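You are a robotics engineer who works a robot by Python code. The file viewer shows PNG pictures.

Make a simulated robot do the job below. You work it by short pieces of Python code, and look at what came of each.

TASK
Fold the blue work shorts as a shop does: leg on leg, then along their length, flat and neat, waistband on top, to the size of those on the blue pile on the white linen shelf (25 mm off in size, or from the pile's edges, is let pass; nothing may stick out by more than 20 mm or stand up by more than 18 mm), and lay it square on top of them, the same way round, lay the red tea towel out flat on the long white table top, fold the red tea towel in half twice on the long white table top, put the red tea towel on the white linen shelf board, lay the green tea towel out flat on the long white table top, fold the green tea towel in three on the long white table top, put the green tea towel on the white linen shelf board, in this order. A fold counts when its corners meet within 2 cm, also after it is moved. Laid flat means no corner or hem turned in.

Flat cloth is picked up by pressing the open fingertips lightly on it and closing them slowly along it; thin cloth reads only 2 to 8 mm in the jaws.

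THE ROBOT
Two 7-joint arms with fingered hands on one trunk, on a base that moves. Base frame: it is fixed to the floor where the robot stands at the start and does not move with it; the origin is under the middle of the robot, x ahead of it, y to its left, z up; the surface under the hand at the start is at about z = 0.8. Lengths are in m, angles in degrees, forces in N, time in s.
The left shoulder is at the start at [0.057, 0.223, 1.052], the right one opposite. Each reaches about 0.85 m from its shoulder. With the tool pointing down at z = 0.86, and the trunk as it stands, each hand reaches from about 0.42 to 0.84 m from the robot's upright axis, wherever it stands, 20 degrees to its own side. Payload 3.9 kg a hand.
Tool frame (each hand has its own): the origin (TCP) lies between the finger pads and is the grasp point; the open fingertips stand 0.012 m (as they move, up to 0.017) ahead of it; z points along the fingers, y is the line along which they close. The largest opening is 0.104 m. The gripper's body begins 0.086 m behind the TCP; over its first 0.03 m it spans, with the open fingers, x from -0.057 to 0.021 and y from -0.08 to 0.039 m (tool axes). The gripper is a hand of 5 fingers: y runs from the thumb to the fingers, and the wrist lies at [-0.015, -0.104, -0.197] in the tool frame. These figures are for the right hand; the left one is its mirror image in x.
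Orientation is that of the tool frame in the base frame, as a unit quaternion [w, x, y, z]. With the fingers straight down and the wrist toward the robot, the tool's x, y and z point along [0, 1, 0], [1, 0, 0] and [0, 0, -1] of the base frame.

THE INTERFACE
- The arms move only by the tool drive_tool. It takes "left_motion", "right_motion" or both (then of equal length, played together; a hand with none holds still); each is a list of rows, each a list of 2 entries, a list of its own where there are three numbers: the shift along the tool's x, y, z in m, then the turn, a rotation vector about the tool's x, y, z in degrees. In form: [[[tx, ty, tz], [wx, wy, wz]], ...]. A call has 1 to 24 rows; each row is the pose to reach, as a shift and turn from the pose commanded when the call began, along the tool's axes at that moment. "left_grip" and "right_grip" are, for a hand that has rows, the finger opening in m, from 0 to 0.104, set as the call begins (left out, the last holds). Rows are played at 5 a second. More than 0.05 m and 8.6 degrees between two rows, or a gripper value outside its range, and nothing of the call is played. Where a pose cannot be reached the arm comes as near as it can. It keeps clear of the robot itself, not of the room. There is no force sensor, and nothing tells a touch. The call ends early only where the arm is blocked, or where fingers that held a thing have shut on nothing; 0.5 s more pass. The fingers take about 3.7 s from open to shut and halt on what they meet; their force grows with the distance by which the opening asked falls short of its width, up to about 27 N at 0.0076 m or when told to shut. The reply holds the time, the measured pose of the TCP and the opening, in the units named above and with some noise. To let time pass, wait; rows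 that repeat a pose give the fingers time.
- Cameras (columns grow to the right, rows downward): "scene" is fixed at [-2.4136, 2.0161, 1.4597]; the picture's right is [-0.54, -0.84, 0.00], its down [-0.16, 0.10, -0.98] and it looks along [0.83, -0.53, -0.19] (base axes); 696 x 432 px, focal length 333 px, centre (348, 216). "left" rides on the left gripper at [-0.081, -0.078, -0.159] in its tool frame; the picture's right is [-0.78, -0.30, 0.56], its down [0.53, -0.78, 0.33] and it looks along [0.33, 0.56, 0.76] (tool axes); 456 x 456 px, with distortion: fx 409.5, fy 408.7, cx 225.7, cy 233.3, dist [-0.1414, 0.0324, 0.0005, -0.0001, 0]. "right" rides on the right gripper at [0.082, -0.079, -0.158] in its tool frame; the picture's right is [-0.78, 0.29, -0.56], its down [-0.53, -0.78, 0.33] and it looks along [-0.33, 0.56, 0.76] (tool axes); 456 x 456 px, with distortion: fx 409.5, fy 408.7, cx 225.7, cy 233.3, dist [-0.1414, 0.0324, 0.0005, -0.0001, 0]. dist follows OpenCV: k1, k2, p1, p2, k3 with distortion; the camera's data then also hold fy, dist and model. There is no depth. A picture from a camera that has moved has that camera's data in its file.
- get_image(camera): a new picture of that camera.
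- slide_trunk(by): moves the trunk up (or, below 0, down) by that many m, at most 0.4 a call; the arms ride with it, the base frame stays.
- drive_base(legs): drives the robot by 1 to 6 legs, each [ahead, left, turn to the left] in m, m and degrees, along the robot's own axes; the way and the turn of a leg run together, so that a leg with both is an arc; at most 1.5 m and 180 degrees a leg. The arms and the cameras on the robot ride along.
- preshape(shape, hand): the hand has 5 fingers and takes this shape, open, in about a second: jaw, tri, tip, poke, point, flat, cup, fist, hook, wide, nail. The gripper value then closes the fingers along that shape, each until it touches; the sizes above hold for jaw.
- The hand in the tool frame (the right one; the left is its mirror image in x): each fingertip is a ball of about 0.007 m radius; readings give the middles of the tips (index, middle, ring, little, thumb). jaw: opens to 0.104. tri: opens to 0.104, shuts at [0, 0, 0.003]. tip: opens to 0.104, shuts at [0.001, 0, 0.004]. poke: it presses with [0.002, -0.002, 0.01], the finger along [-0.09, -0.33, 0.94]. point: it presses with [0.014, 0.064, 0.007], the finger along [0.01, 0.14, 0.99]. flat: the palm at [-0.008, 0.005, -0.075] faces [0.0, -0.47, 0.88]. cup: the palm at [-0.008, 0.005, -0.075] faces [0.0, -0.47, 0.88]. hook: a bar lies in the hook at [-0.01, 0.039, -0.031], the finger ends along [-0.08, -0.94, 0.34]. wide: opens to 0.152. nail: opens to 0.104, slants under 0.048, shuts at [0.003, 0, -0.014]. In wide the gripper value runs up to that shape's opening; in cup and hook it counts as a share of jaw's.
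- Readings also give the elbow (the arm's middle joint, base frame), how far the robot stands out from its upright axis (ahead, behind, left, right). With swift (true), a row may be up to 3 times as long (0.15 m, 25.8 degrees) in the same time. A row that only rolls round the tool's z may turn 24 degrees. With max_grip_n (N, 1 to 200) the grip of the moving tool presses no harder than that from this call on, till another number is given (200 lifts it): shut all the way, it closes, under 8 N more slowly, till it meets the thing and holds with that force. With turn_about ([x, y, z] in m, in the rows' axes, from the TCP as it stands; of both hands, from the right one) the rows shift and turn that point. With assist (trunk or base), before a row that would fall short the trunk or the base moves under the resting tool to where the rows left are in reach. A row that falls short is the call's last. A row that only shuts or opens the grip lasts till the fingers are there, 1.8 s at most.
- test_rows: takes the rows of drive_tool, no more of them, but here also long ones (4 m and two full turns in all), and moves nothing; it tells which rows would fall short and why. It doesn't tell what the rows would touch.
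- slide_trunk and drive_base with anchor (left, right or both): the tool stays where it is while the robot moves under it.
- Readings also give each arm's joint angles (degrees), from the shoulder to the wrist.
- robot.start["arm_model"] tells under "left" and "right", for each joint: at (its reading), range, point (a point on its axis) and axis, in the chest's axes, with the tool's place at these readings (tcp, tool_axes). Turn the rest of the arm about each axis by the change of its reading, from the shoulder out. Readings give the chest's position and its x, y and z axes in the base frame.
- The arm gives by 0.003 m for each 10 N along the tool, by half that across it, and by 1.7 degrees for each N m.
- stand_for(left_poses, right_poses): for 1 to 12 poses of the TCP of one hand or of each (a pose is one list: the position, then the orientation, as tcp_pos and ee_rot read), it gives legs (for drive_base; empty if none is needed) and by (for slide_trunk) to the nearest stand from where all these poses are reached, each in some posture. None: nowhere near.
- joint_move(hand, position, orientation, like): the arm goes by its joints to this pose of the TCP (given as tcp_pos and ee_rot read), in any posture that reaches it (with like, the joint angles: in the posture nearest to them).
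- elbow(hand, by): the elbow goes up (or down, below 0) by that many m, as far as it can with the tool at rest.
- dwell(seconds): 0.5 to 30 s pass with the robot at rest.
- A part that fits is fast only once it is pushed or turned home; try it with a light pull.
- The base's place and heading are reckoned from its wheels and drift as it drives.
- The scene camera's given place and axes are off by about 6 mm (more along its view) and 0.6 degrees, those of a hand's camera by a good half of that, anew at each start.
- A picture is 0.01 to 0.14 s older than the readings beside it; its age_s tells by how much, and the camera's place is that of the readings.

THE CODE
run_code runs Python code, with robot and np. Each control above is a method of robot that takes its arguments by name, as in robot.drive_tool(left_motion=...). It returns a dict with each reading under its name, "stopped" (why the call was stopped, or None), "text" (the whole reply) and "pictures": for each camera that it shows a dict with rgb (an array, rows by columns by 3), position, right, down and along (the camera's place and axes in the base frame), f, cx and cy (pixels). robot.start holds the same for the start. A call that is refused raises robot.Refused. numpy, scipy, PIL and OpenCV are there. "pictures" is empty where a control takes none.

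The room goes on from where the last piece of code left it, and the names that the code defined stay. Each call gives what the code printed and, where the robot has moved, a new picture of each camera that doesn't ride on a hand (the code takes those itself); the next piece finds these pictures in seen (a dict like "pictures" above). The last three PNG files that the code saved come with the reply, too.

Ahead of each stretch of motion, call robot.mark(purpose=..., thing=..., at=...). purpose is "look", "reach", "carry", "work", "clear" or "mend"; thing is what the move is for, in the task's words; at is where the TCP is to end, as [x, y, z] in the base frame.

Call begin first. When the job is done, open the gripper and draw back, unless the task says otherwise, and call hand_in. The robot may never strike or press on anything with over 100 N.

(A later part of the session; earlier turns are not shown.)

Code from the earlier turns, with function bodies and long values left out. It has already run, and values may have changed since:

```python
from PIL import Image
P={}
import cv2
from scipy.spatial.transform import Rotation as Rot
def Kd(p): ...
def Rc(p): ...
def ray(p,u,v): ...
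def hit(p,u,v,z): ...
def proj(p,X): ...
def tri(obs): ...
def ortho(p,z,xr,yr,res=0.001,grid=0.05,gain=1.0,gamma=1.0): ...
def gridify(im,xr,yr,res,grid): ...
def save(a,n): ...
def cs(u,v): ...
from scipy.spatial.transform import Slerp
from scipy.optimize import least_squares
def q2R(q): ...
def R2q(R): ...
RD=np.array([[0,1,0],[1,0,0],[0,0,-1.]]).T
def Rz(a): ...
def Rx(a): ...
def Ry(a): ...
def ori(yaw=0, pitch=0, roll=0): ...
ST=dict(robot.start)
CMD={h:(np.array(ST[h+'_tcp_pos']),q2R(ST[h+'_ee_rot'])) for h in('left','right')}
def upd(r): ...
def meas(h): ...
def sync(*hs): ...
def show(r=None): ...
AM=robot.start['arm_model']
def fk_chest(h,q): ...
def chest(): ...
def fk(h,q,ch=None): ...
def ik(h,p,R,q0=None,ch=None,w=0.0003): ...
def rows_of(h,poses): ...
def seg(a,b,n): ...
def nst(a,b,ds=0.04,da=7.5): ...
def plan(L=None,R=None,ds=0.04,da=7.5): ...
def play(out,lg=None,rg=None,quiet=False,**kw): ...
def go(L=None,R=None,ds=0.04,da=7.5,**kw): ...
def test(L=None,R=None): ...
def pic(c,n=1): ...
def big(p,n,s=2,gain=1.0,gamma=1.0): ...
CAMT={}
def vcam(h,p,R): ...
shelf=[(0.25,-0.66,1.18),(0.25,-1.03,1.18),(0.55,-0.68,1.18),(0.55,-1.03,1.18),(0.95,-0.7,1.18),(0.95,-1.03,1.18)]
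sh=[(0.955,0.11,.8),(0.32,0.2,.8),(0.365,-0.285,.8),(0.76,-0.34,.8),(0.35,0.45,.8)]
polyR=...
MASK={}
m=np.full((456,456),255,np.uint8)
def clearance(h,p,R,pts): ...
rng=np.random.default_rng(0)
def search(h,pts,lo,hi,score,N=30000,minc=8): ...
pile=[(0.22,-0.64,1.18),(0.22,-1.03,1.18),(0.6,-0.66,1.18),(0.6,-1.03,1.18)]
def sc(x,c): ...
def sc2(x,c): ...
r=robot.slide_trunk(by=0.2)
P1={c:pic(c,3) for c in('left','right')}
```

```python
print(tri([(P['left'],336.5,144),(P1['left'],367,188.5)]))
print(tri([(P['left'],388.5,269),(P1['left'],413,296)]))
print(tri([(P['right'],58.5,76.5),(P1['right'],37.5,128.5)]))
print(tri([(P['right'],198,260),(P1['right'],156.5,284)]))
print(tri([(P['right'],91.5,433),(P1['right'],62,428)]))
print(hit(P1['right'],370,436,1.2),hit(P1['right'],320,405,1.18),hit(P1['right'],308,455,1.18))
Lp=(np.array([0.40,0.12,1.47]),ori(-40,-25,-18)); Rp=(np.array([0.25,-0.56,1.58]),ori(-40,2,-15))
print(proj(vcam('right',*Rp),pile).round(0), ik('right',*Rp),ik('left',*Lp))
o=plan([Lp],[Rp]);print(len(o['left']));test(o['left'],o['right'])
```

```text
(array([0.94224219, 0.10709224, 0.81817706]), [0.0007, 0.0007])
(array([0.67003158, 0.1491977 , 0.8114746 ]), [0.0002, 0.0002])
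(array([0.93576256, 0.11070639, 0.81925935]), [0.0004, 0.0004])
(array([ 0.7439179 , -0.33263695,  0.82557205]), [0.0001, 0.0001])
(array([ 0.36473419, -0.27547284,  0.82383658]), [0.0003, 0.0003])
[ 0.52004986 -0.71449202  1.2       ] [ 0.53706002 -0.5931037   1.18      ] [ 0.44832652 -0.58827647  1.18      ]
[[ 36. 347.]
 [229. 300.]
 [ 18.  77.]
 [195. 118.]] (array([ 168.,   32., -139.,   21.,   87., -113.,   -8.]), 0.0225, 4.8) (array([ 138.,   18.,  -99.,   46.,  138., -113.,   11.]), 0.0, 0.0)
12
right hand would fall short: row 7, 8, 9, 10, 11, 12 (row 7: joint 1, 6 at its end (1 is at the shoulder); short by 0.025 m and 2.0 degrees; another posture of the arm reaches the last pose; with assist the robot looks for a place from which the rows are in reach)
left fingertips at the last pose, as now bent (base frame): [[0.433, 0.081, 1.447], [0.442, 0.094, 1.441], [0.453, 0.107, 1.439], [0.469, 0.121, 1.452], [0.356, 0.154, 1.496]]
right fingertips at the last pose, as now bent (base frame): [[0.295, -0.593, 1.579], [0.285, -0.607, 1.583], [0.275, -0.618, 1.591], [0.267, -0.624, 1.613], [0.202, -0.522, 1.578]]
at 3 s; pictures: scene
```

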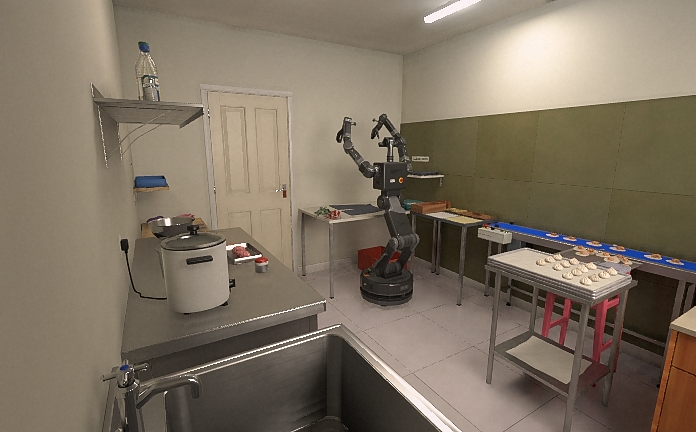

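```python
pile=[(0.2,-0.6,1.18),(0.2,-1.0,1.18),(0.56,-0.6,1.18),(0.56,-1.0,1.18)]
for p,o in [((0.30,-0.52,1.56),(-50,5,-15)),((0.30,-0.5,1.55),(-50,0,-15)),((0.28,-0.5,1.55),(-55,0,-10)),((0.30,-0.52,1.52),(-55,-3,-12)),((0.33,-0.55,1.55),(-55,3,-15))]:
    Rp=(np.array(p),ori(*o));print(p,o,proj(vcam('right',*Rp),pile).round(0).tolist(),clearance('right',*Rp,pile))
    o=plan([Lp],[Rp]);r=robot.test_rows(left_motion=rows_of('left',o['left']),right_motion=rows_of('right',o['right']));print(r['text'].split('\n')[0])
```

```text
(0.3, -0.52, 1.56) (-50, 5, -15) [[55.0, 401.0], [233.0, 300.0], [-33.0, 129.0], [175.0, 127.0]] -33.44886024452916
right hand would fall short: row 7, 8, 9, 10 (row 7: joint 1, 6 at its end (1 is at the shoulder); short by 0.01 m and 1.0 degrees; another posture of the arm reaches the last pose; with assist the robot looks for a place from which the rows are in reach)
(0.3, -0.5, 1.55) (-50, 0, -15) [[83.0, 370.0], [257.0, 280.0], [6.0, 103.0], [207.0, 106.0]] 5.0
right hand would fall short: row 7, 8, 9, 10 (row 7: joint 1, 6 at its end (1 is at the shoulder); short by 0.017 m and 2.0 degrees; another posture of the arm reaches the last pose; with assist the robot looks for a place from which the rows are in reach)
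(0.28, -0.5, 1.55) (-55, 0, -10) [[104.0, 359.0], [271.0, 255.0], [-1.0, 105.0], [202.0, 87.0]] -1.2989997857026196
right hand would fall short: row 6, 7, 8, 9, 10 (row 6: joint 1, 6 at its end (1 is at the shoulder); short by 0.01 m and 2.0 degrees; another posture of the arm reaches the last pose; with assist the robot looks for a place from which the rows are in reach)
(0.3, -0.52, 1.52) (-55, -3, -12) [[106.0, 364.0], [282.0, 254.0], [0.0, 89.0], [218.0, 74.0]] 0.0
right hand would fall short: row 7, 8, 9, 10 (row 7: joint 1, 6 at its end (1 is at the shoulder); short by 0.02 m and 3.0 degrees; another posture of the arm reaches the last pose; with assist the robot looks for a place from which the rows are in reach)
(0.33, -0.55, 1.55) (-55, 3, -15) [[57.0, 418.0], [235.0, 291.0], [-59.0, 138.0], [168.0, 113.0]] -59.21723406061881
every row is in reach
at 3 s; pictures: scene
```

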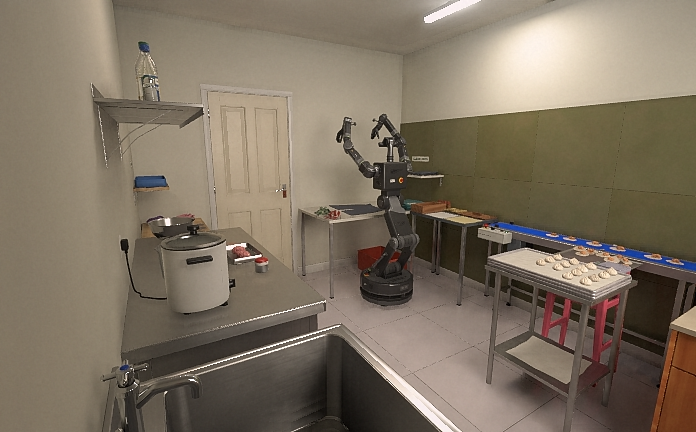

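```python
best=None
for p,o in [((0.34,-0.54,1.54),(-42,0,-22)),((0.35,-0.52,1.55),(-45,0,-22)),((0.35,-0.54,1.52),(-45,0,-22)),((0.34,-0.52,1.55),(-44,3,-22)),((0.33,-0.52,1.54),(-42,6,-24)),((0.35,-0.55,1.52),(-45,3,-22))]:
    Rp=(np.array(p),ori(*o));c=clearance('right',*Rp,pile);print(p,o,proj(vcam('right',*Rp),pile).round(0).tolist(),c)
    o=plan([Lp],[Rp]);r=robot.test_rows(left_motion=rows_of('left',o['left']),right_motion=rows_of('right',o['right']));t=r['text'].split('\n')[0];print(t[:100])
    if t.startswith('every') and (best is None or c>best[0]): best=(c,Rp)
if best and best[0]>-15:
    robot.mark(purpose='look',thing='blue pile on the white linen shelf and the blue work shorts',at=best[1][0].tolist())
    go([Lp],[best[1]])
    P2={c:pic(c,4) for c in('left','right')}
    big(P2['left'],'l.png',gamma=0.7);big(P2['right'],'r.png',gamma=0.7)
```

```text
(0.34, -0.54, 1.54) (-42, 0, -22) [[21.0, 412.0], [222.0, 330.0], [-14.0, 108.0], [199.0, 143.0]] -14.13178565380602
every row is in reach
(0.35, -0.52, 1.55) (-45, 0, -22) [[39.0, 407.0], [225.0, 319.0], [-10.0, 117.0], [197.0, 138.0]] -10.084343837506651
every row is in reach
(0.35, -0.54, 1.52) (-45, 0, -22) [[37.0, 419.0], [232.0, 322.0], [-16.0, 107.0], [202.0, 133.0]] -15.965077322021415
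every row is in reach
(0.34, -0.52, 1.55) (-44, 3, -22) [[29.0, 417.0], [216.0, 327.0], [-21.0, 123.0], [184.0, 147.0]] -21.37602237988969
every row is in reach
(0.33, -0.52, 1.54) (-42, 6, -24) [[12.0, 425.0], [202.0, 337.0], [-33.0, 119.0], [172.0, 154.0]] -33.0605219504431
every row is in reach
(0.35, -0.55, 1.52) (-45, 3, -22) [[23.0, 438.0], [221.0, 332.0], [-38.0, 119.0], [186.0, 142.0]] -38.223929288186525
every row is in reach
t 6.4 stop None base [0.0028, 0.0014, -0.1] chest [-0.0285, -0.0013, 1.2622] trunk [-0.376, 0.015]
  left [0.3982 0.1189 1.4724] err [-0.0018 -0.0011  0.0024] 0.5 gap 0.1037 q [135.4, 18.5, -91.5, 45.2, 132.7, -115.5, 14.1]
  right [ 0.3479 -0.5206  1.5515] err [-0.0021 -0.0006  0.0015] 0.2 gap 0.1037 q [161.7, 35.9, -127.9, 46.2, 77.6, -114.2, 14.7]
at 6 s; pictures: scene, l.png, r.png
```

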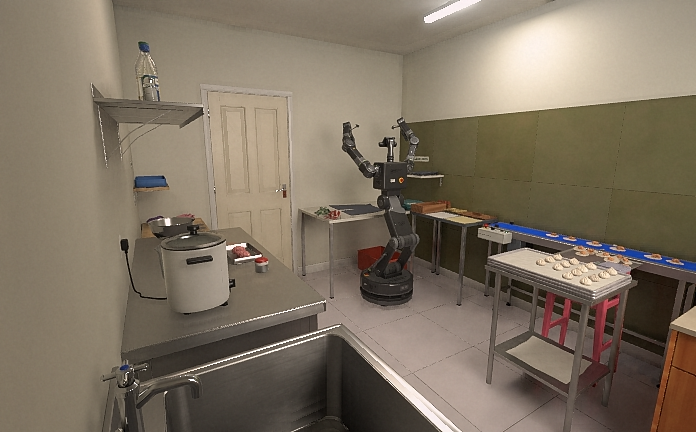

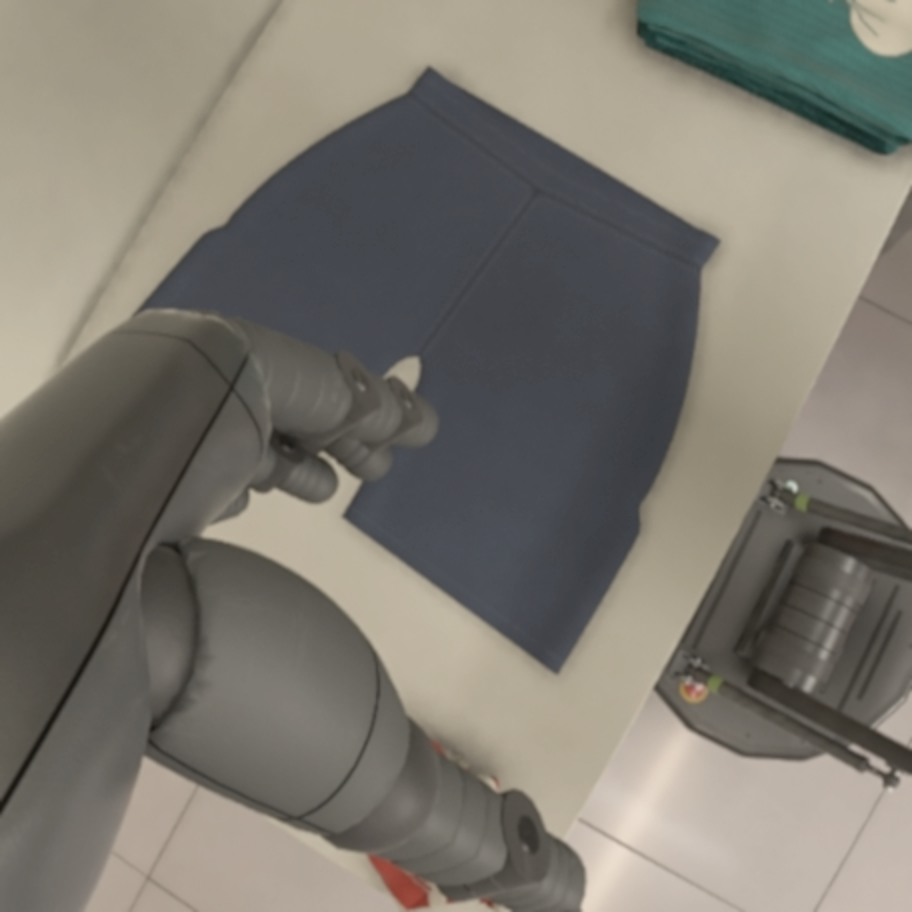

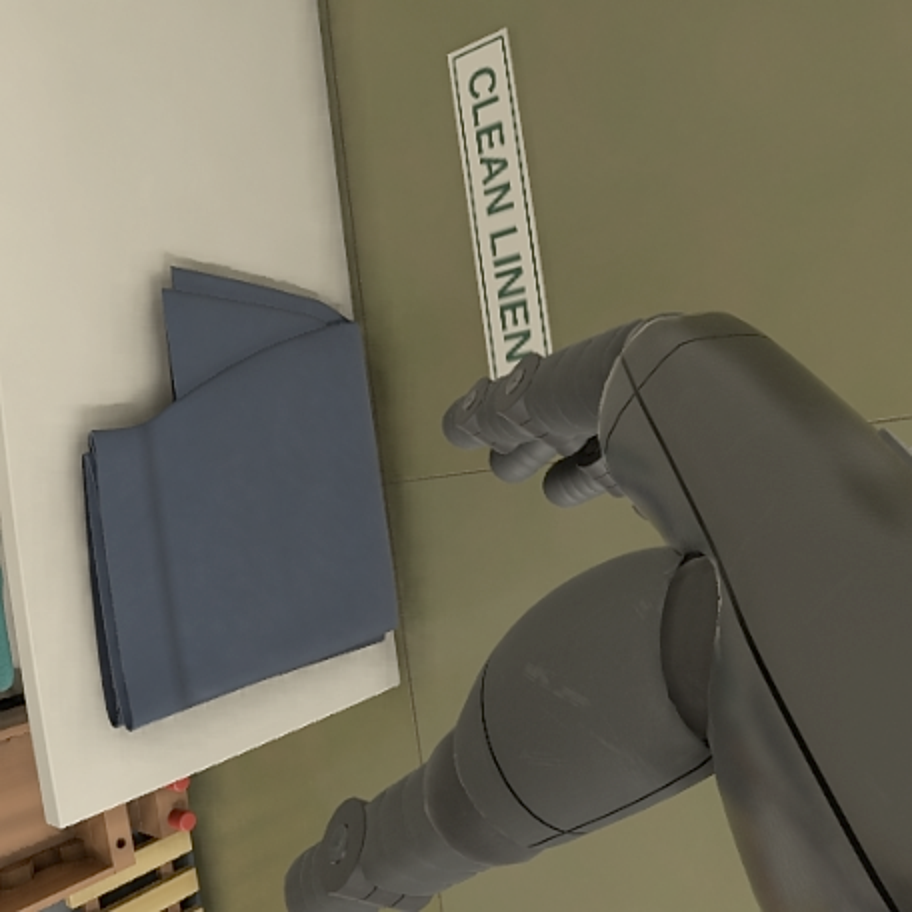

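```python
S=P['scene']
print('shelf near corner',tri([(P2['right'],30,413),(S,375+650/14-.5,145+447/14-.5)]))
print('shelf wall corner',tri([(P2['right'],199,342),(S,375+965/14-.5,145+425/14-.5)]))
print('hem corner',tri([(P2['right'],86,133),(P1['right'],370.5,436)]),tri([(P2['right'],81,144),(P1['right'],370.5,436)]))
print('shorts wb far',tri([(P2['left'],214.5,33),(P['right'],198,260),(P1['right'],156.5,284)]))
print('shorts wb near',tri([(P2['left'],359.5,120.5),(P['right'],91.5,433),(P1['right'],62,428)]))
print('hem in near',tri([(P2['left'],171.5,258),(P['left'],403.5,308),(P1['left'],425.5,329)]))
print('seam',tri([(P2['left'],268,95.5),(P['right'],125,315),(P1['right'],92.5,332.5)]))
save(ortho(P2['right'],1.19,(0.15,0.75),(-1.05,-0.5),0.0006,0.05,gamma=0.7),'r.png')
save(ortho(P2['left'],0.818,(0.2,1.05),(-0.7,0.5),0.001,0.05,gamma=0.7),'l.png')
Image.fromarray((np.clip(P2['right']['rgb']/255*1.8,0,1)*255).astype(np.uint8)).crop((20,115,220,385)).resize((1000,1350),Image.BICUBIC).save('s.png')
```

```text
shelf near corner (array([ 0.19258039, -0.58944394,  1.18456098]), [0.0037, 0.0037])
shelf wall corner (array([ 0.17524975, -0.91805239,  1.18612752]), [0.0076, 0.0076])
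hem corner (array([ 0.53437392, -0.73412352,  1.18726764]), [0.0089, 0.0089]) (array([ 0.52094324, -0.71265028,  1.20275263]), [0.0014, 0.0014])
shorts wb far (array([ 0.74639418, -0.33381019,  0.82639951]), [0.0055, 0.0027, 0.0028])
shorts wb near (array([ 0.36771706, -0.27794205,  0.81786224]), [0.0057, 0.0025, 0.0032])
hem in near (array([0.59160884, 0.15797929, 0.85266418]), [0.0012, 0.0013, 0.0006])
seam (array([ 0.56974424, -0.24625955,  0.81967201]), [0.0053, 0.0028, 0.0029])
at 6 s; pictures: r.png, l.png, s.png
```

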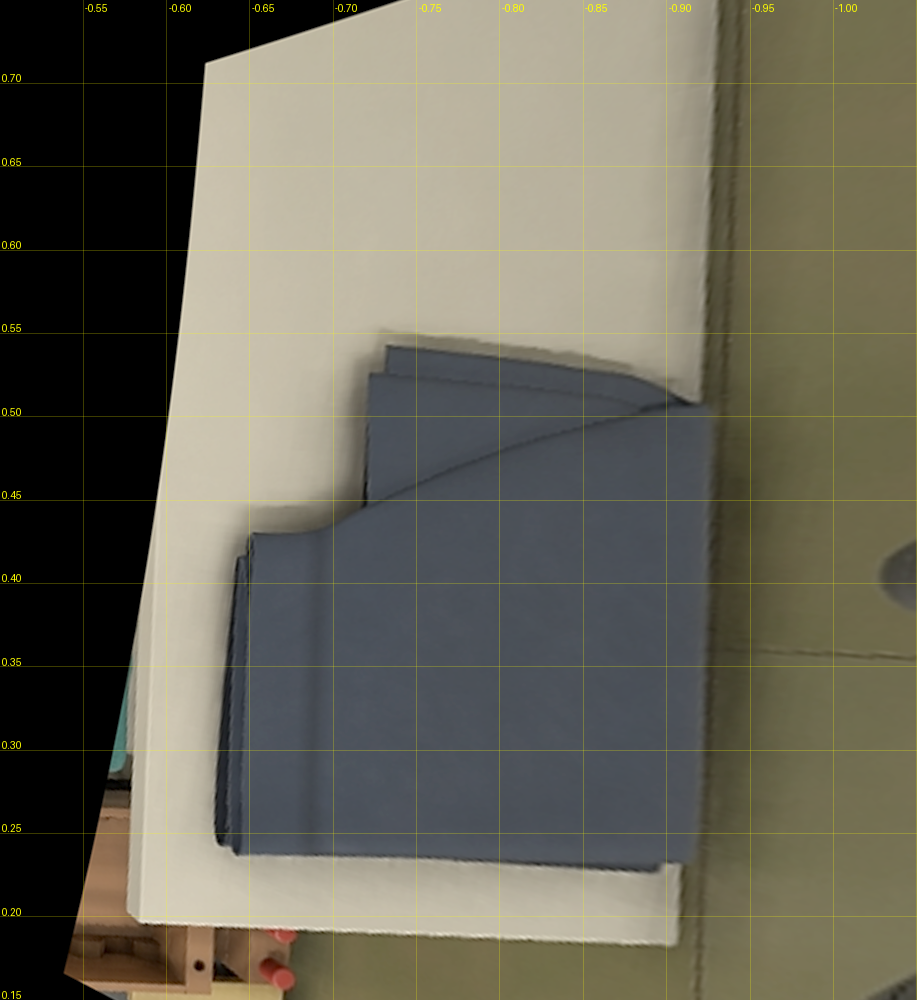

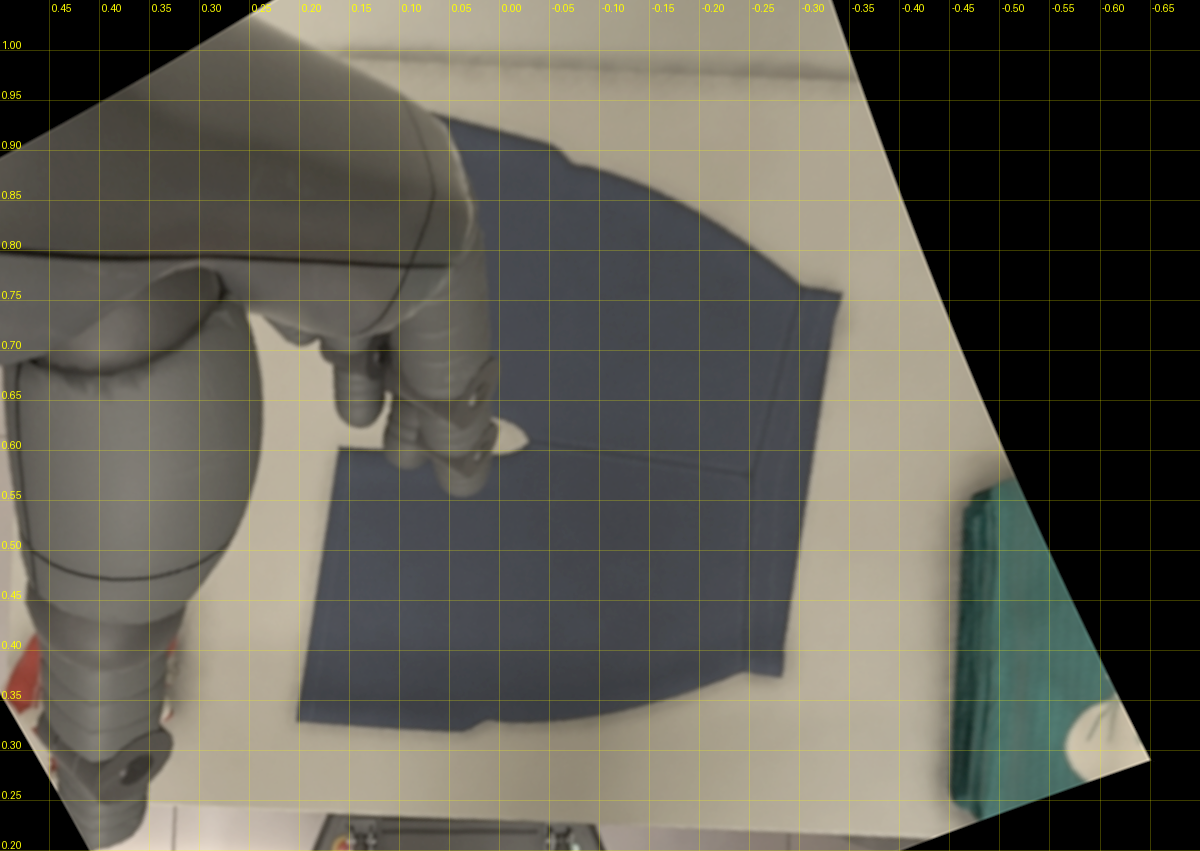

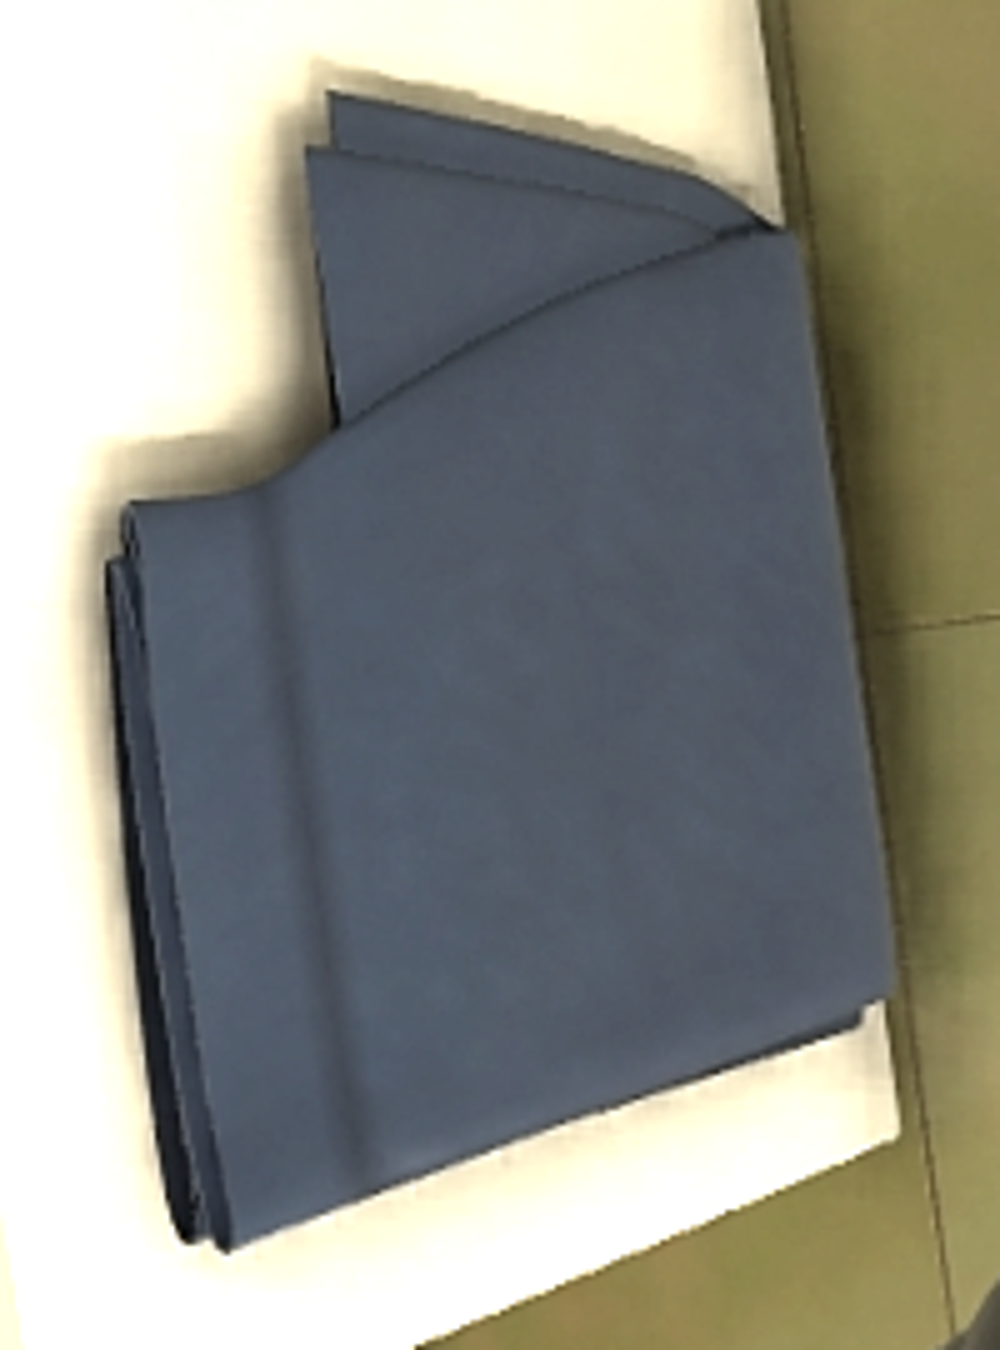

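```python
CH0=(np.array(robot.start['chest position']),np.array(robot.start['chest axes']).T)
CH2=chest()
def chest_at(s,base=(0,0,0)):
    t=s/0.2;c=CH0[0]*(1-t)+CH2[0]*t;pit=9.53*(1-t)+0.17*t
    return Rz(base[2])@c+np.array([base[0],base[1],0]),Rz(base[2])@Ry(pit)
seeds=[[40,20,-10,80,0,-30,0],[80,40,-60,90,60,-60,20],[20,40,-30,100,30,0,0],[100,60,-90,90,90,-60,20]]
def ikb(h,p,R,ch):
    b=None
    for s in seeds:
        q,e,ea=ik(h,np.array(p),R,s,ch,w=0.001)
        if b is None or e+ea*0.003<b[1]+b[2]*0.003-1e-4:b=(q,e,ea)
        if e<0.001 and ea<0.3:break
    return b
for s in(0,0.1):
  for bx in (0,0.05):
    ch=chest_at(s,(bx,0,0));print('trunk',s,'bx',bx)
    for h,p,o in [('left',(0.34,0.19,0.83),(-8,0,0)),('right',(0.385,-0.26,0.83),(-8,0,0)),('left',(0.93,0.10,0.84),(-8,0,0)),('left',(0.93,0.10,0.84),(-8,25,0)),('right',(0.74,-0.32,0.84),(-8,-20,0)),('left',(0.62,0.15,1.1),(-8,0,0))]:
        print('  ',h,p,o,ikb(h,p,ori(*o),ch))
for uv in [(327,344),(388,230),(405,378),(416,231)]: print(hit(P2['left'],*uv,0.25))
print(hit(P2['left'],455,93,0.812),hit(P2['left'],282,420,0.812))
```

```text
trunk 0 bx 0
   left (0.34, 0.19, 0.83) (-8, 0, 0) (array([  40.,   41.,  -24.,  142.,   48., -113.,   47.]), 0.03, 9.0)
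   right (0.385, -0.26, 0.83) (-8, 0, 0) (array([  29.,   42.,   -9.,  142.,   36., -113.,   45.]), 0.009, 2.5)
   left (0.93, 0.1, 0.84) (-8, 0, 0) (array([ 93.,  -4., -56.,   7.,  49., -32.,   7.]), 0.091, 18.4)
   left (0.93, 0.1, 0.84) (-8, 25, 0) (array([ 89.,  -4., -62.,   7.,  46., -15.,  15.]), 0.0636, 7.5)
   right (0.74, -0.32, 0.84) (-8, -20, 0) (array([ 97.,  11., -35.,   7.,  35., -73.,   1.]), 0.0126, 4.0)
   left (0.62, 0.15, 1.1) (-8, 0, 0) (array([  96.,   13.,  -28.,   75.,   38., -113.,   21.]), 0.0, 0.0)
trunk 0 bx 0.05
   left (0.34, 0.19, 0.83) (-8, 0, 0) (array([  45.,   46.,  -28.,  142.,   59., -113.,   53.]), 0.0522, 16.4)
   right (0.385, -0.26, 0.83) (-8, 0, 0) (array([  29.,   49.,   -9.,  142.,   49., -113.,   51.]), 0.0324, 9.7)
   left (0.93, 0.1, 0.84) (-8, 0, 0) (array([ 94.,  -5., -55.,   7.,  50., -39.,   6.]), 0.0562, 12.9)
   left (0.93, 0.1, 0.84) (-8, 25, 0) (array([ 90.,  -5., -53.,   7.,  43., -20.,   9.]), 0.0215, 3.1)
   right (0.74, -0.32, 0.84) (-8, -20, 0) (array([ 82.,  12.,  -6.,  37.,   9., -93.,   1.]), 0.0, 0.0)
   left (0.62, 0.15, 1.1) (-8, 0, 0) (array([  99.,   24.,  -40.,   88.,   55., -113.,   35.]), 0.0, 0.0)
trunk 0.1 bx 0
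   left (0.34, 0.19, 0.83) (-8, 0, 0) (array([  3.,  34., -19., 142.,  16., -91.,  31.]), 0.001, 0.2)
   right (0.385, -0.26, 0.83) (-8, 0, 0) (array([  6.,  37., -12., 135.,  17., -91.,  39.]), 0.0, 0.0)
   left (0.93, 0.1, 0.84) (-8, 0, 0) (array([ 79.,  -4., -46.,   7.,  35., -23.,  10.]), 0.1264, 20.0)
   left (0.93, 0.1, 0.84) (-8, 25, 0) (array([ 76.,  -4., -44.,   7.,  15.,  -8.,  27.]), 0.1083, 8.0)
   right (0.74, -0.32, 0.84) (-8, -20, 0) (array([ 83.,  11., -31.,   7.,  32., -59.,   2.]), 0.0279, 8.1)
   left (0.62, 0.15, 1.1) (-8, 0, 0) (array([  73.,    3.,  -11.,   81.,   14., -110.,    7.]), 0.0, 0.0)
trunk 0.1 bx 0.05
   left (0.34, 0.19, 0.83) (-8, 0, 0) (array([ 28.,  62., -55., 142.,  25., -77.,  63.]), 0.031, 5.6)
   right (0.385, -0.26, 0.83) (-8, 0, 0) (array([ -4.,  35.,  -6., 142.,  15., -92.,  37.]), 0.0047, 0.8)
   left (0.93, 0.1, 0.84) (-8, 0, 0) (array([ 80.,  -5., -45.,   7.,  36., -28.,   8.]), 0.087, 15.6)
   left (0.93, 0.1, 0.84) (-8, 25, 0) (array([ 76.,  -4., -55.,   7.,  30.,  -9.,  24.]), 0.0632, 5.4)
   right (0.74, -0.32, 0.84) (-8, -20, 0) (array([ 83.,  12., -44.,   7.,  45., -66.,   1.]), 0.0041, 1.2)
   left (0.62, 0.15, 1.1) (-8, 0, 0) (array([  73.,   16.,  -25.,   94.,   33., -113.,   24.]), 0.0, 0.0)
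[0.13561183 0.22368287 0.25      ]
[ 0.11793335 -0.21550904  0.25      ]
[-0.14861398  0.20863187  0.25      ]
[ 0.03029017 -0.2547237   0.25      ]
[ 0.21068316 -0.43282869  0.812     ] [0.24448131 0.35368384 0.812     ]
at 6 s; pictures: none, as the robot has not moved
```

```python
robot.mark(purpose='reach',thing='blue work shorts, near corners',at=[0.385,-0.26,0.86])
r=robot.slide_trunk(by=-0.09);upd(r);sync();show();print(ST['chest axes'])
P3={c:pic(c,4) for c in('left','right')}
big(P3['left'],'l.png',gamma=0.7);big(P3['right'],'r.png',gamma=0.7)
La=(np.array([0.345,0.185,0.87]),ori(-8));Ra=(np.array([0.385,-0.26,0.87]),ori(-8))
Rm=(np.array([0.36,-0.33,1.2]),ori(-25,0,-5));Lm=(np.array([0.40,0.16,1.15]),ori(-20,-8,-5))
test([Lm,La,(La[0]-[0,0,.045],La[1])],[Rm,Ra,(Ra[0]-[0,0,.045],Ra[1])])
```

```text
t 8.1 stop None base [0.0028, 0.0014, -0.1] chest [-0.0177, -0.0011, 1.1721] trunk [-0.286, 0.105]
  left [0.3968 0.1192 1.3833] err [0. 0. 0.] 0.0 gap 0.1037 q [138.3, 20.2, -90.5, 48.9, 133.3, -115.1, 16.7]
  right [ 0.3469 -0.5207  1.4626] err [0. 0. 0.] 0.0 gap 0.1037 q [165.9, 36.7, -128.8, 48.3, 77.7, -115.1, 14.7]
[[0.9991, 0.0001, -0.0413], [0.0, 1.0, 0.0009], [0.0413, -0.0009, 0.9991]]
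right hand would fall short: row 1 (row 1: joint 1, 6 at its end (1 is at the shoulder); short by 0.279 m and 23.0 degrees; another posture of the arm reaches the last pose; with assist the robot looks for a place from which the rows are in reach)
left fingertips at the last pose, as now bent (base frame): [[0.404, 0.172, 0.821], [0.407, 0.189, 0.82], [0.411, 0.206, 0.824], [0.41, 0.221, 0.843], [0.289, 0.195, 0.822]]
right fingertips at the last pose, as now bent (base frame): [[0.445, -0.259, 0.822], [0.444, -0.276, 0.821], [0.441, -0.293, 0.825], [0.437, -0.307, 0.844], [0.328, -0.249, 0.823]]
at 8 s; pictures: scene, l.png, r.png
```

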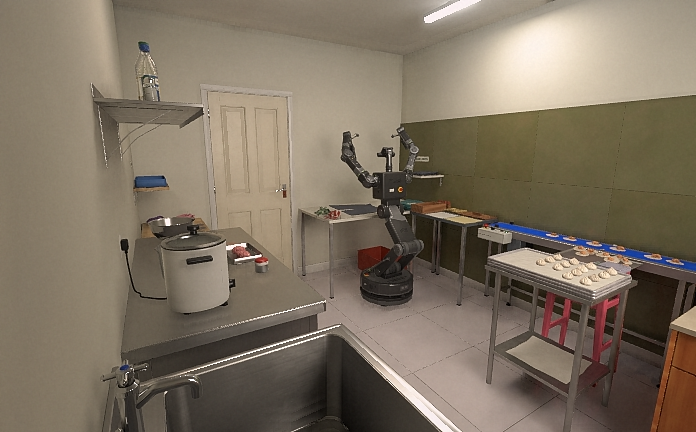

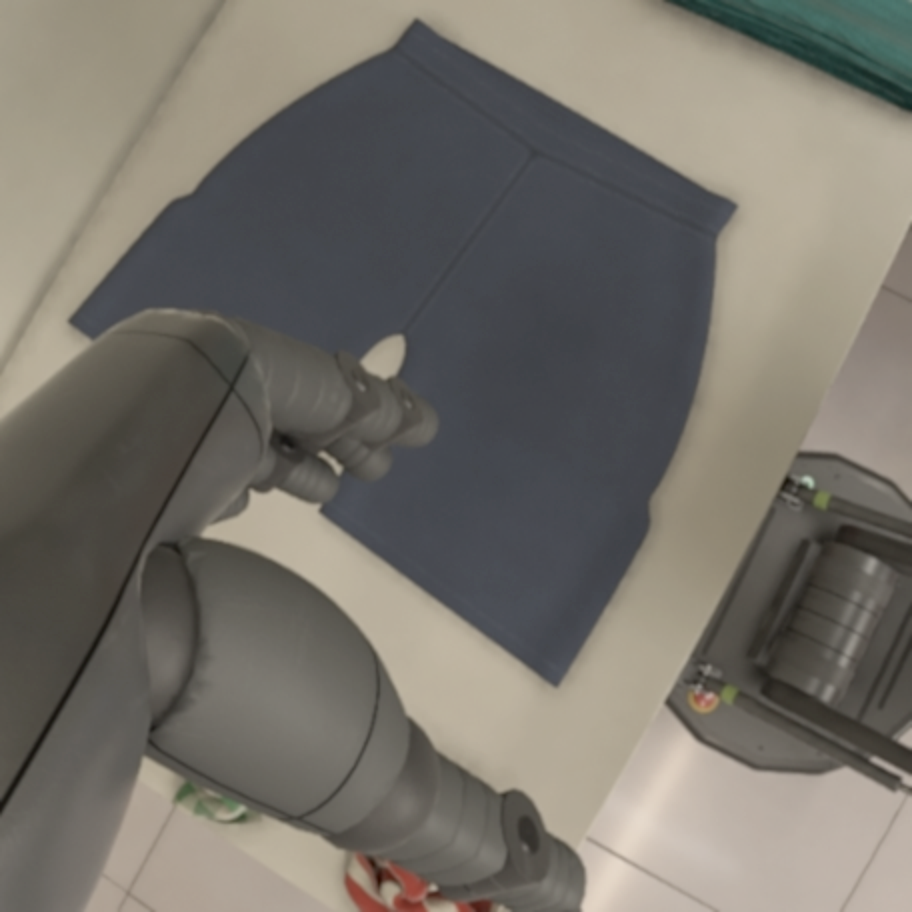

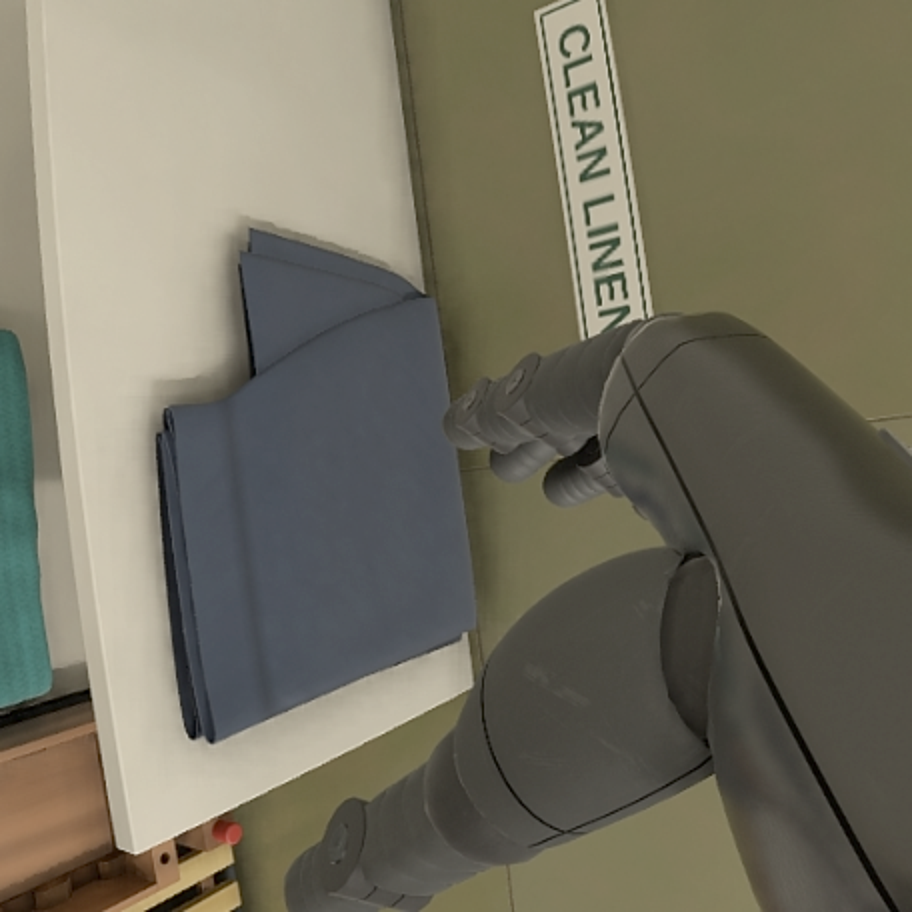

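```python
def T2(a,b,c='right'): 
    X,e=tri([(P2[c],a[0]/2-.25,a[1]/2-.25),(P3[c],b[0]/2-.25,b[1]/2-.25)]);return X.round(4),e
for n,a,b in [('shelf near',(61,827),(134,853)),('shelf wall',(399,685),(472,686)),('wb outer',(93,431),(169,406)),('wb centre',(132,729),(213,742)),('hem top',(163,289),(240,251)),('hem low',(172,266),(249,228)),('fold centre',(397,628),(475,629)),('fold outer',(358,322),(435,297)),('sign',(448,54),(534,11))]:
    print(n,T2(a,b))
for n,a,b in [('wb far',(429,66),(415,17)),('wb near',(720,241),(738,205)),('hem near',(558,673),(557,687)),('hem in',(343,516),(320,510))]:
    print(n,T2(a,b,'left'),hit(P3['left'],b[0]/2-.25,b[1]/2-.25,0.817).round(4))
print(hit(P3['left'],34,160.5,0.817))
for Rm in [[(np.array([0.5,-0.35,1.3]),ori(-20,10,-5)),(np.array([0.5,-0.28,1.05]),ori(-8,5,0))],[(np.array([0.48,-0.35,1.3]),ori(-20,25,-5)),(np.array([0.45,-0.28,1.05]),ori(-8,20,0))]]:
    o=plan(None,Rm+[Ra],ds=0.045);print(len(o['right']));test(None,o['right'])
o=plan([Lm,La],None,ds=0.045);test(o['left'])
```

```text
shelf near (array([ 0.1855, -0.5975,  1.1603]), [0.0001, 0.0001])
shelf wall (array([ 0.1705, -0.9374,  1.1608]), [0.0009, 0.0009])
wb outer (array([ 0.4308, -0.6571,  1.1822]), [0.0001, 0.0001])
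wb centre (array([ 0.2369, -0.6448,  1.1874]), [0.0, 0.0])
hem top (array([ 0.5278, -0.7271,  1.1837]), [0.0002, 0.0002])
hem low (array([ 0.5458, -0.7399,  1.181 ]), [0.0003, 0.0003])
fold centre (array([ 0.2314, -0.9123,  1.1913]), [0.0009, 0.0009])
fold outer (array([ 0.5055, -0.918 ,  1.1966]), [0.0002, 0.0002])
sign (array([ 0.7235, -0.9638,  1.3035]), [0.0001, 0.0001])
wb far (array([ 0.7471, -0.3303,  0.84  ]), [0.0003, 0.0003]) [ 0.7587 -0.3434  0.817 ]
wb near (array([ 0.3731, -0.2687,  0.8446]), [0.0001, 0.0001]) [ 0.3726 -0.2824  0.817 ]
hem near (array([0.3312, 0.1975, 0.8584]), [0.0002, 0.0002]) [0.3285 0.2035 0.817 ]
hem in (array([0.6104, 0.1624, 0.7879]), [0.0006, 0.0006]) [0.6021 0.1594 0.817 ]
[0.94604739 0.10829618 0.817     ]
18
every row is in reach
right fingertips at the last pose, as now bent (base frame): [[0.445, -0.259, 0.867], [0.444, -0.276, 0.866], [0.441, -0.293, 0.87], [0.437, -0.308, 0.889], [0.328, -0.249, 0.868]]
18
every row is in reach
right fingertips at the last pose, as now bent (base frame): [[0.445, -0.259, 0.867], [0.444, -0.276, 0.866], [0.441, -0.293, 0.87], [0.437, -0.308, 0.889], [0.328, -0.249, 0.868]]
every row is in reach
left fingertips at the last pose, as now bent (base frame): [[0.404, 0.172, 0.866], [0.407, 0.189, 0.865], [0.411, 0.206, 0.869], [0.41, 0.221, 0.888], [0.289, 0.195, 0.867]]
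at 8 s; pictures: scene
```

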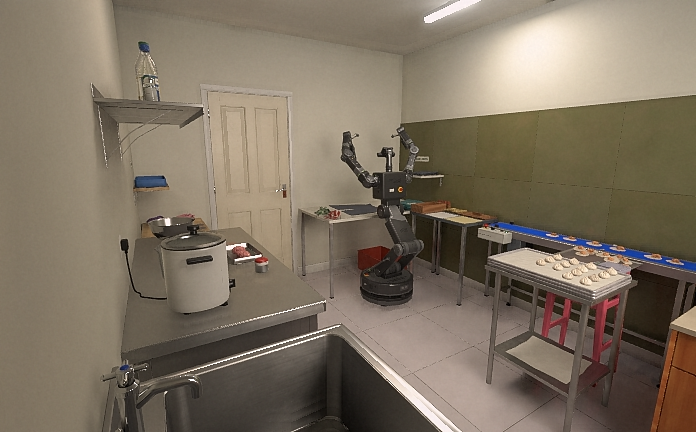

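```python
La=(np.array([0.349,0.178,0.875]),ori(-6));Ra=(np.array([0.393,-0.258,0.875]),ori(-8))
Rw=[(np.array([0.5,-0.35,1.3]),ori(-20,10,-5)),(np.array([0.48,-0.28,1.05]),ori(-8,5,0)),Ra]
Lw=[(np.array([0.44,0.15,1.22]),ori(-25,-10,-9)),(np.array([0.42,0.17,1.03]),ori(-10,0,0)),La]
o=plan(Lw,Rw,ds=0.045);r=test(o['left'],o['right'])
if r['text'].startswith('every'):
    robot.mark(purpose='reach',thing='blue work shorts, near hem corner and near waistband corner',at=Ra[0].tolist())
    play(o,lg=0.032,rg=0.032)
    print(ST['left_fingertips'],ST['right_fingertips'],ST['left_elbow'],ST['right_elbow'])
    P4={c:pic(c,3) for c in('left','right')}
    big(P4['left'],'l.png',gamma=0.7);big(P4['right'],'r.png',gamma=0.7)
```

```text
every row is in reach
left fingertips at the last pose, as now bent (base frame): [[0.408, 0.167, 0.871], [0.411, 0.184, 0.87], [0.414, 0.201, 0.874], [0.413, 0.216, 0.893], [0.293, 0.186, 0.872]]
right fingertips at the last pose, as now bent (base frame): [[0.453, -0.257, 0.872], [0.452, -0.274, 0.871], [0.449, -0.291, 0.875], [0.445, -0.306, 0.894], [0.336, -0.247, 0.873]]
t 13.0 stop None base [0.0028, 0.0014, -0.1] chest [-0.017, -0.0003, 1.1692] trunk [-0.286, 0.105]
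  left [0.3517 0.18   0.8745] err [ 0.0027  0.002  -0.0005] 0.4 gap 0.0328 q [99.5, 56.7, -123.3, 141.6, 30.3, -69.0, 95.3]
  right [ 0.3952 -0.2551  0.8757] err [0.0022 0.0029 0.0007] 0.4 gap 0.0328 q [103.5, 65.0, -125.0, 134.0, 35.1, -66.3, 94.4]
[[-0.0057, 0.0226, 0.0042], [0.012, 0.0224, 0.0041], [0.0266, 0.0247, 0.0002], [0.0422, 0.0251, -0.0122], [0.0002, -0.0241, 0.0025]] [[0.0063, 0.0226, 0.0041], [-0.0115, 0.0226, 0.0042], [-0.0273, 0.024, 0.0003], [-0.042, 0.0259, -0.012], [-0.0002, -0.0243, 0.0029]] [0.216, 0.488, 1.181] [0.175, -0.513, 1.186]
at 13 s; pictures: scene, l.png, r.png
```

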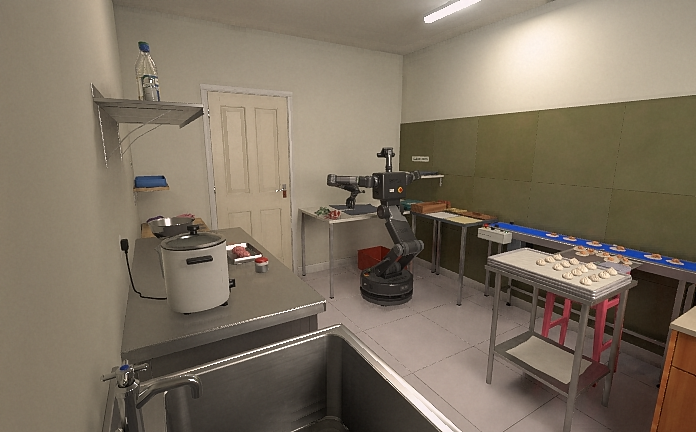

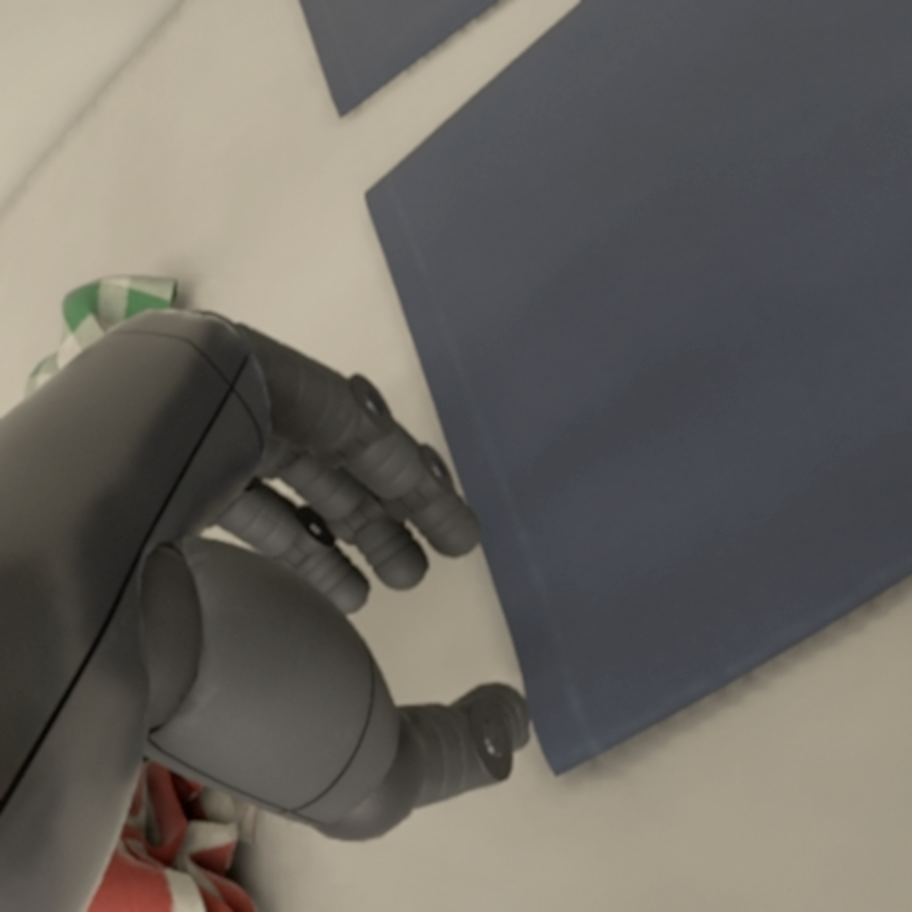

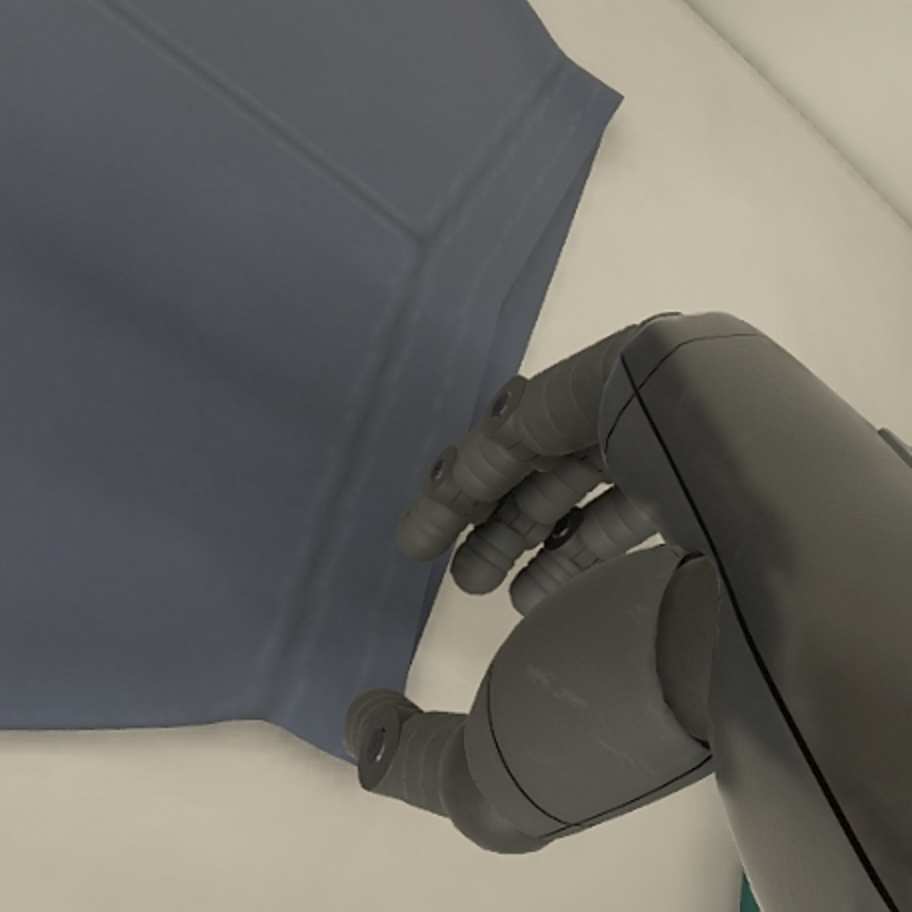

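```python
def h2(u,v): return (u/2-.25,v/2-.25)
print('hem near',tri([(P4['left'],*h2(557,775)),(P3['left'],*h2(557,687)),(P2['left'],*h2(558,673))]))
print('hem in',tri([(P4['left'],*h2(365,194)),(P3['left'],*h2(320,510)),(P2['left'],*h2(343,516))]))
print('hem in far',tri([(P4['left'],*h2(340,118)),(P['left'],388.5,269),(P1['left'],413,296)]))
print('wb far',tri([(P4['right'],*h2(624,97)),(P['right'],198,260),(P1['right'],156.5,284)]))
print('seam',tri([(P4['right'],*h2(427,240)),(P['right'],125,315),(P1['right'],92.5,332.5)]))
print('wb notch',tri([(P4['right'],*h2(263,720)),(P['right'],*h2(143,841)),(P1['right'],*h2(93,836))]))
save(ortho(P4['left'],0.815,(0.25,0.7),(-0.1,0.35),0.0005,0.025,gamma=0.7),'l.png')
save(ortho(P4['right'],0.818,(0.3,0.8),(-0.45,0.0),0.0005,0.025,gamma=0.7),'r.png')
```

```text
hem near (array([0.32739442, 0.2049937 , 0.80423363]), [0.0005, 0.0003, 0.0007])
hem in (array([0.60603038, 0.16143344, 0.80370499]), [0.0006, 0.0009, 0.0003])
hem in far (array([0.67187948, 0.14996764, 0.80550313]), [0.0009, 0.0003, 0.0007])
wb far (array([ 0.74701449, -0.33494949,  0.81942738]), [0.0005, 0.0005, 0.0005])
seam (array([ 0.57027804, -0.24831373,  0.80871161]), [0.0014, 0.0017, 0.0007])
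wb notch (array([ 0.37097403, -0.23967517,  0.81195715]), [0.0002, 0.0004, 0.0005])
at 13 s; pictures: l.png, r.png
```

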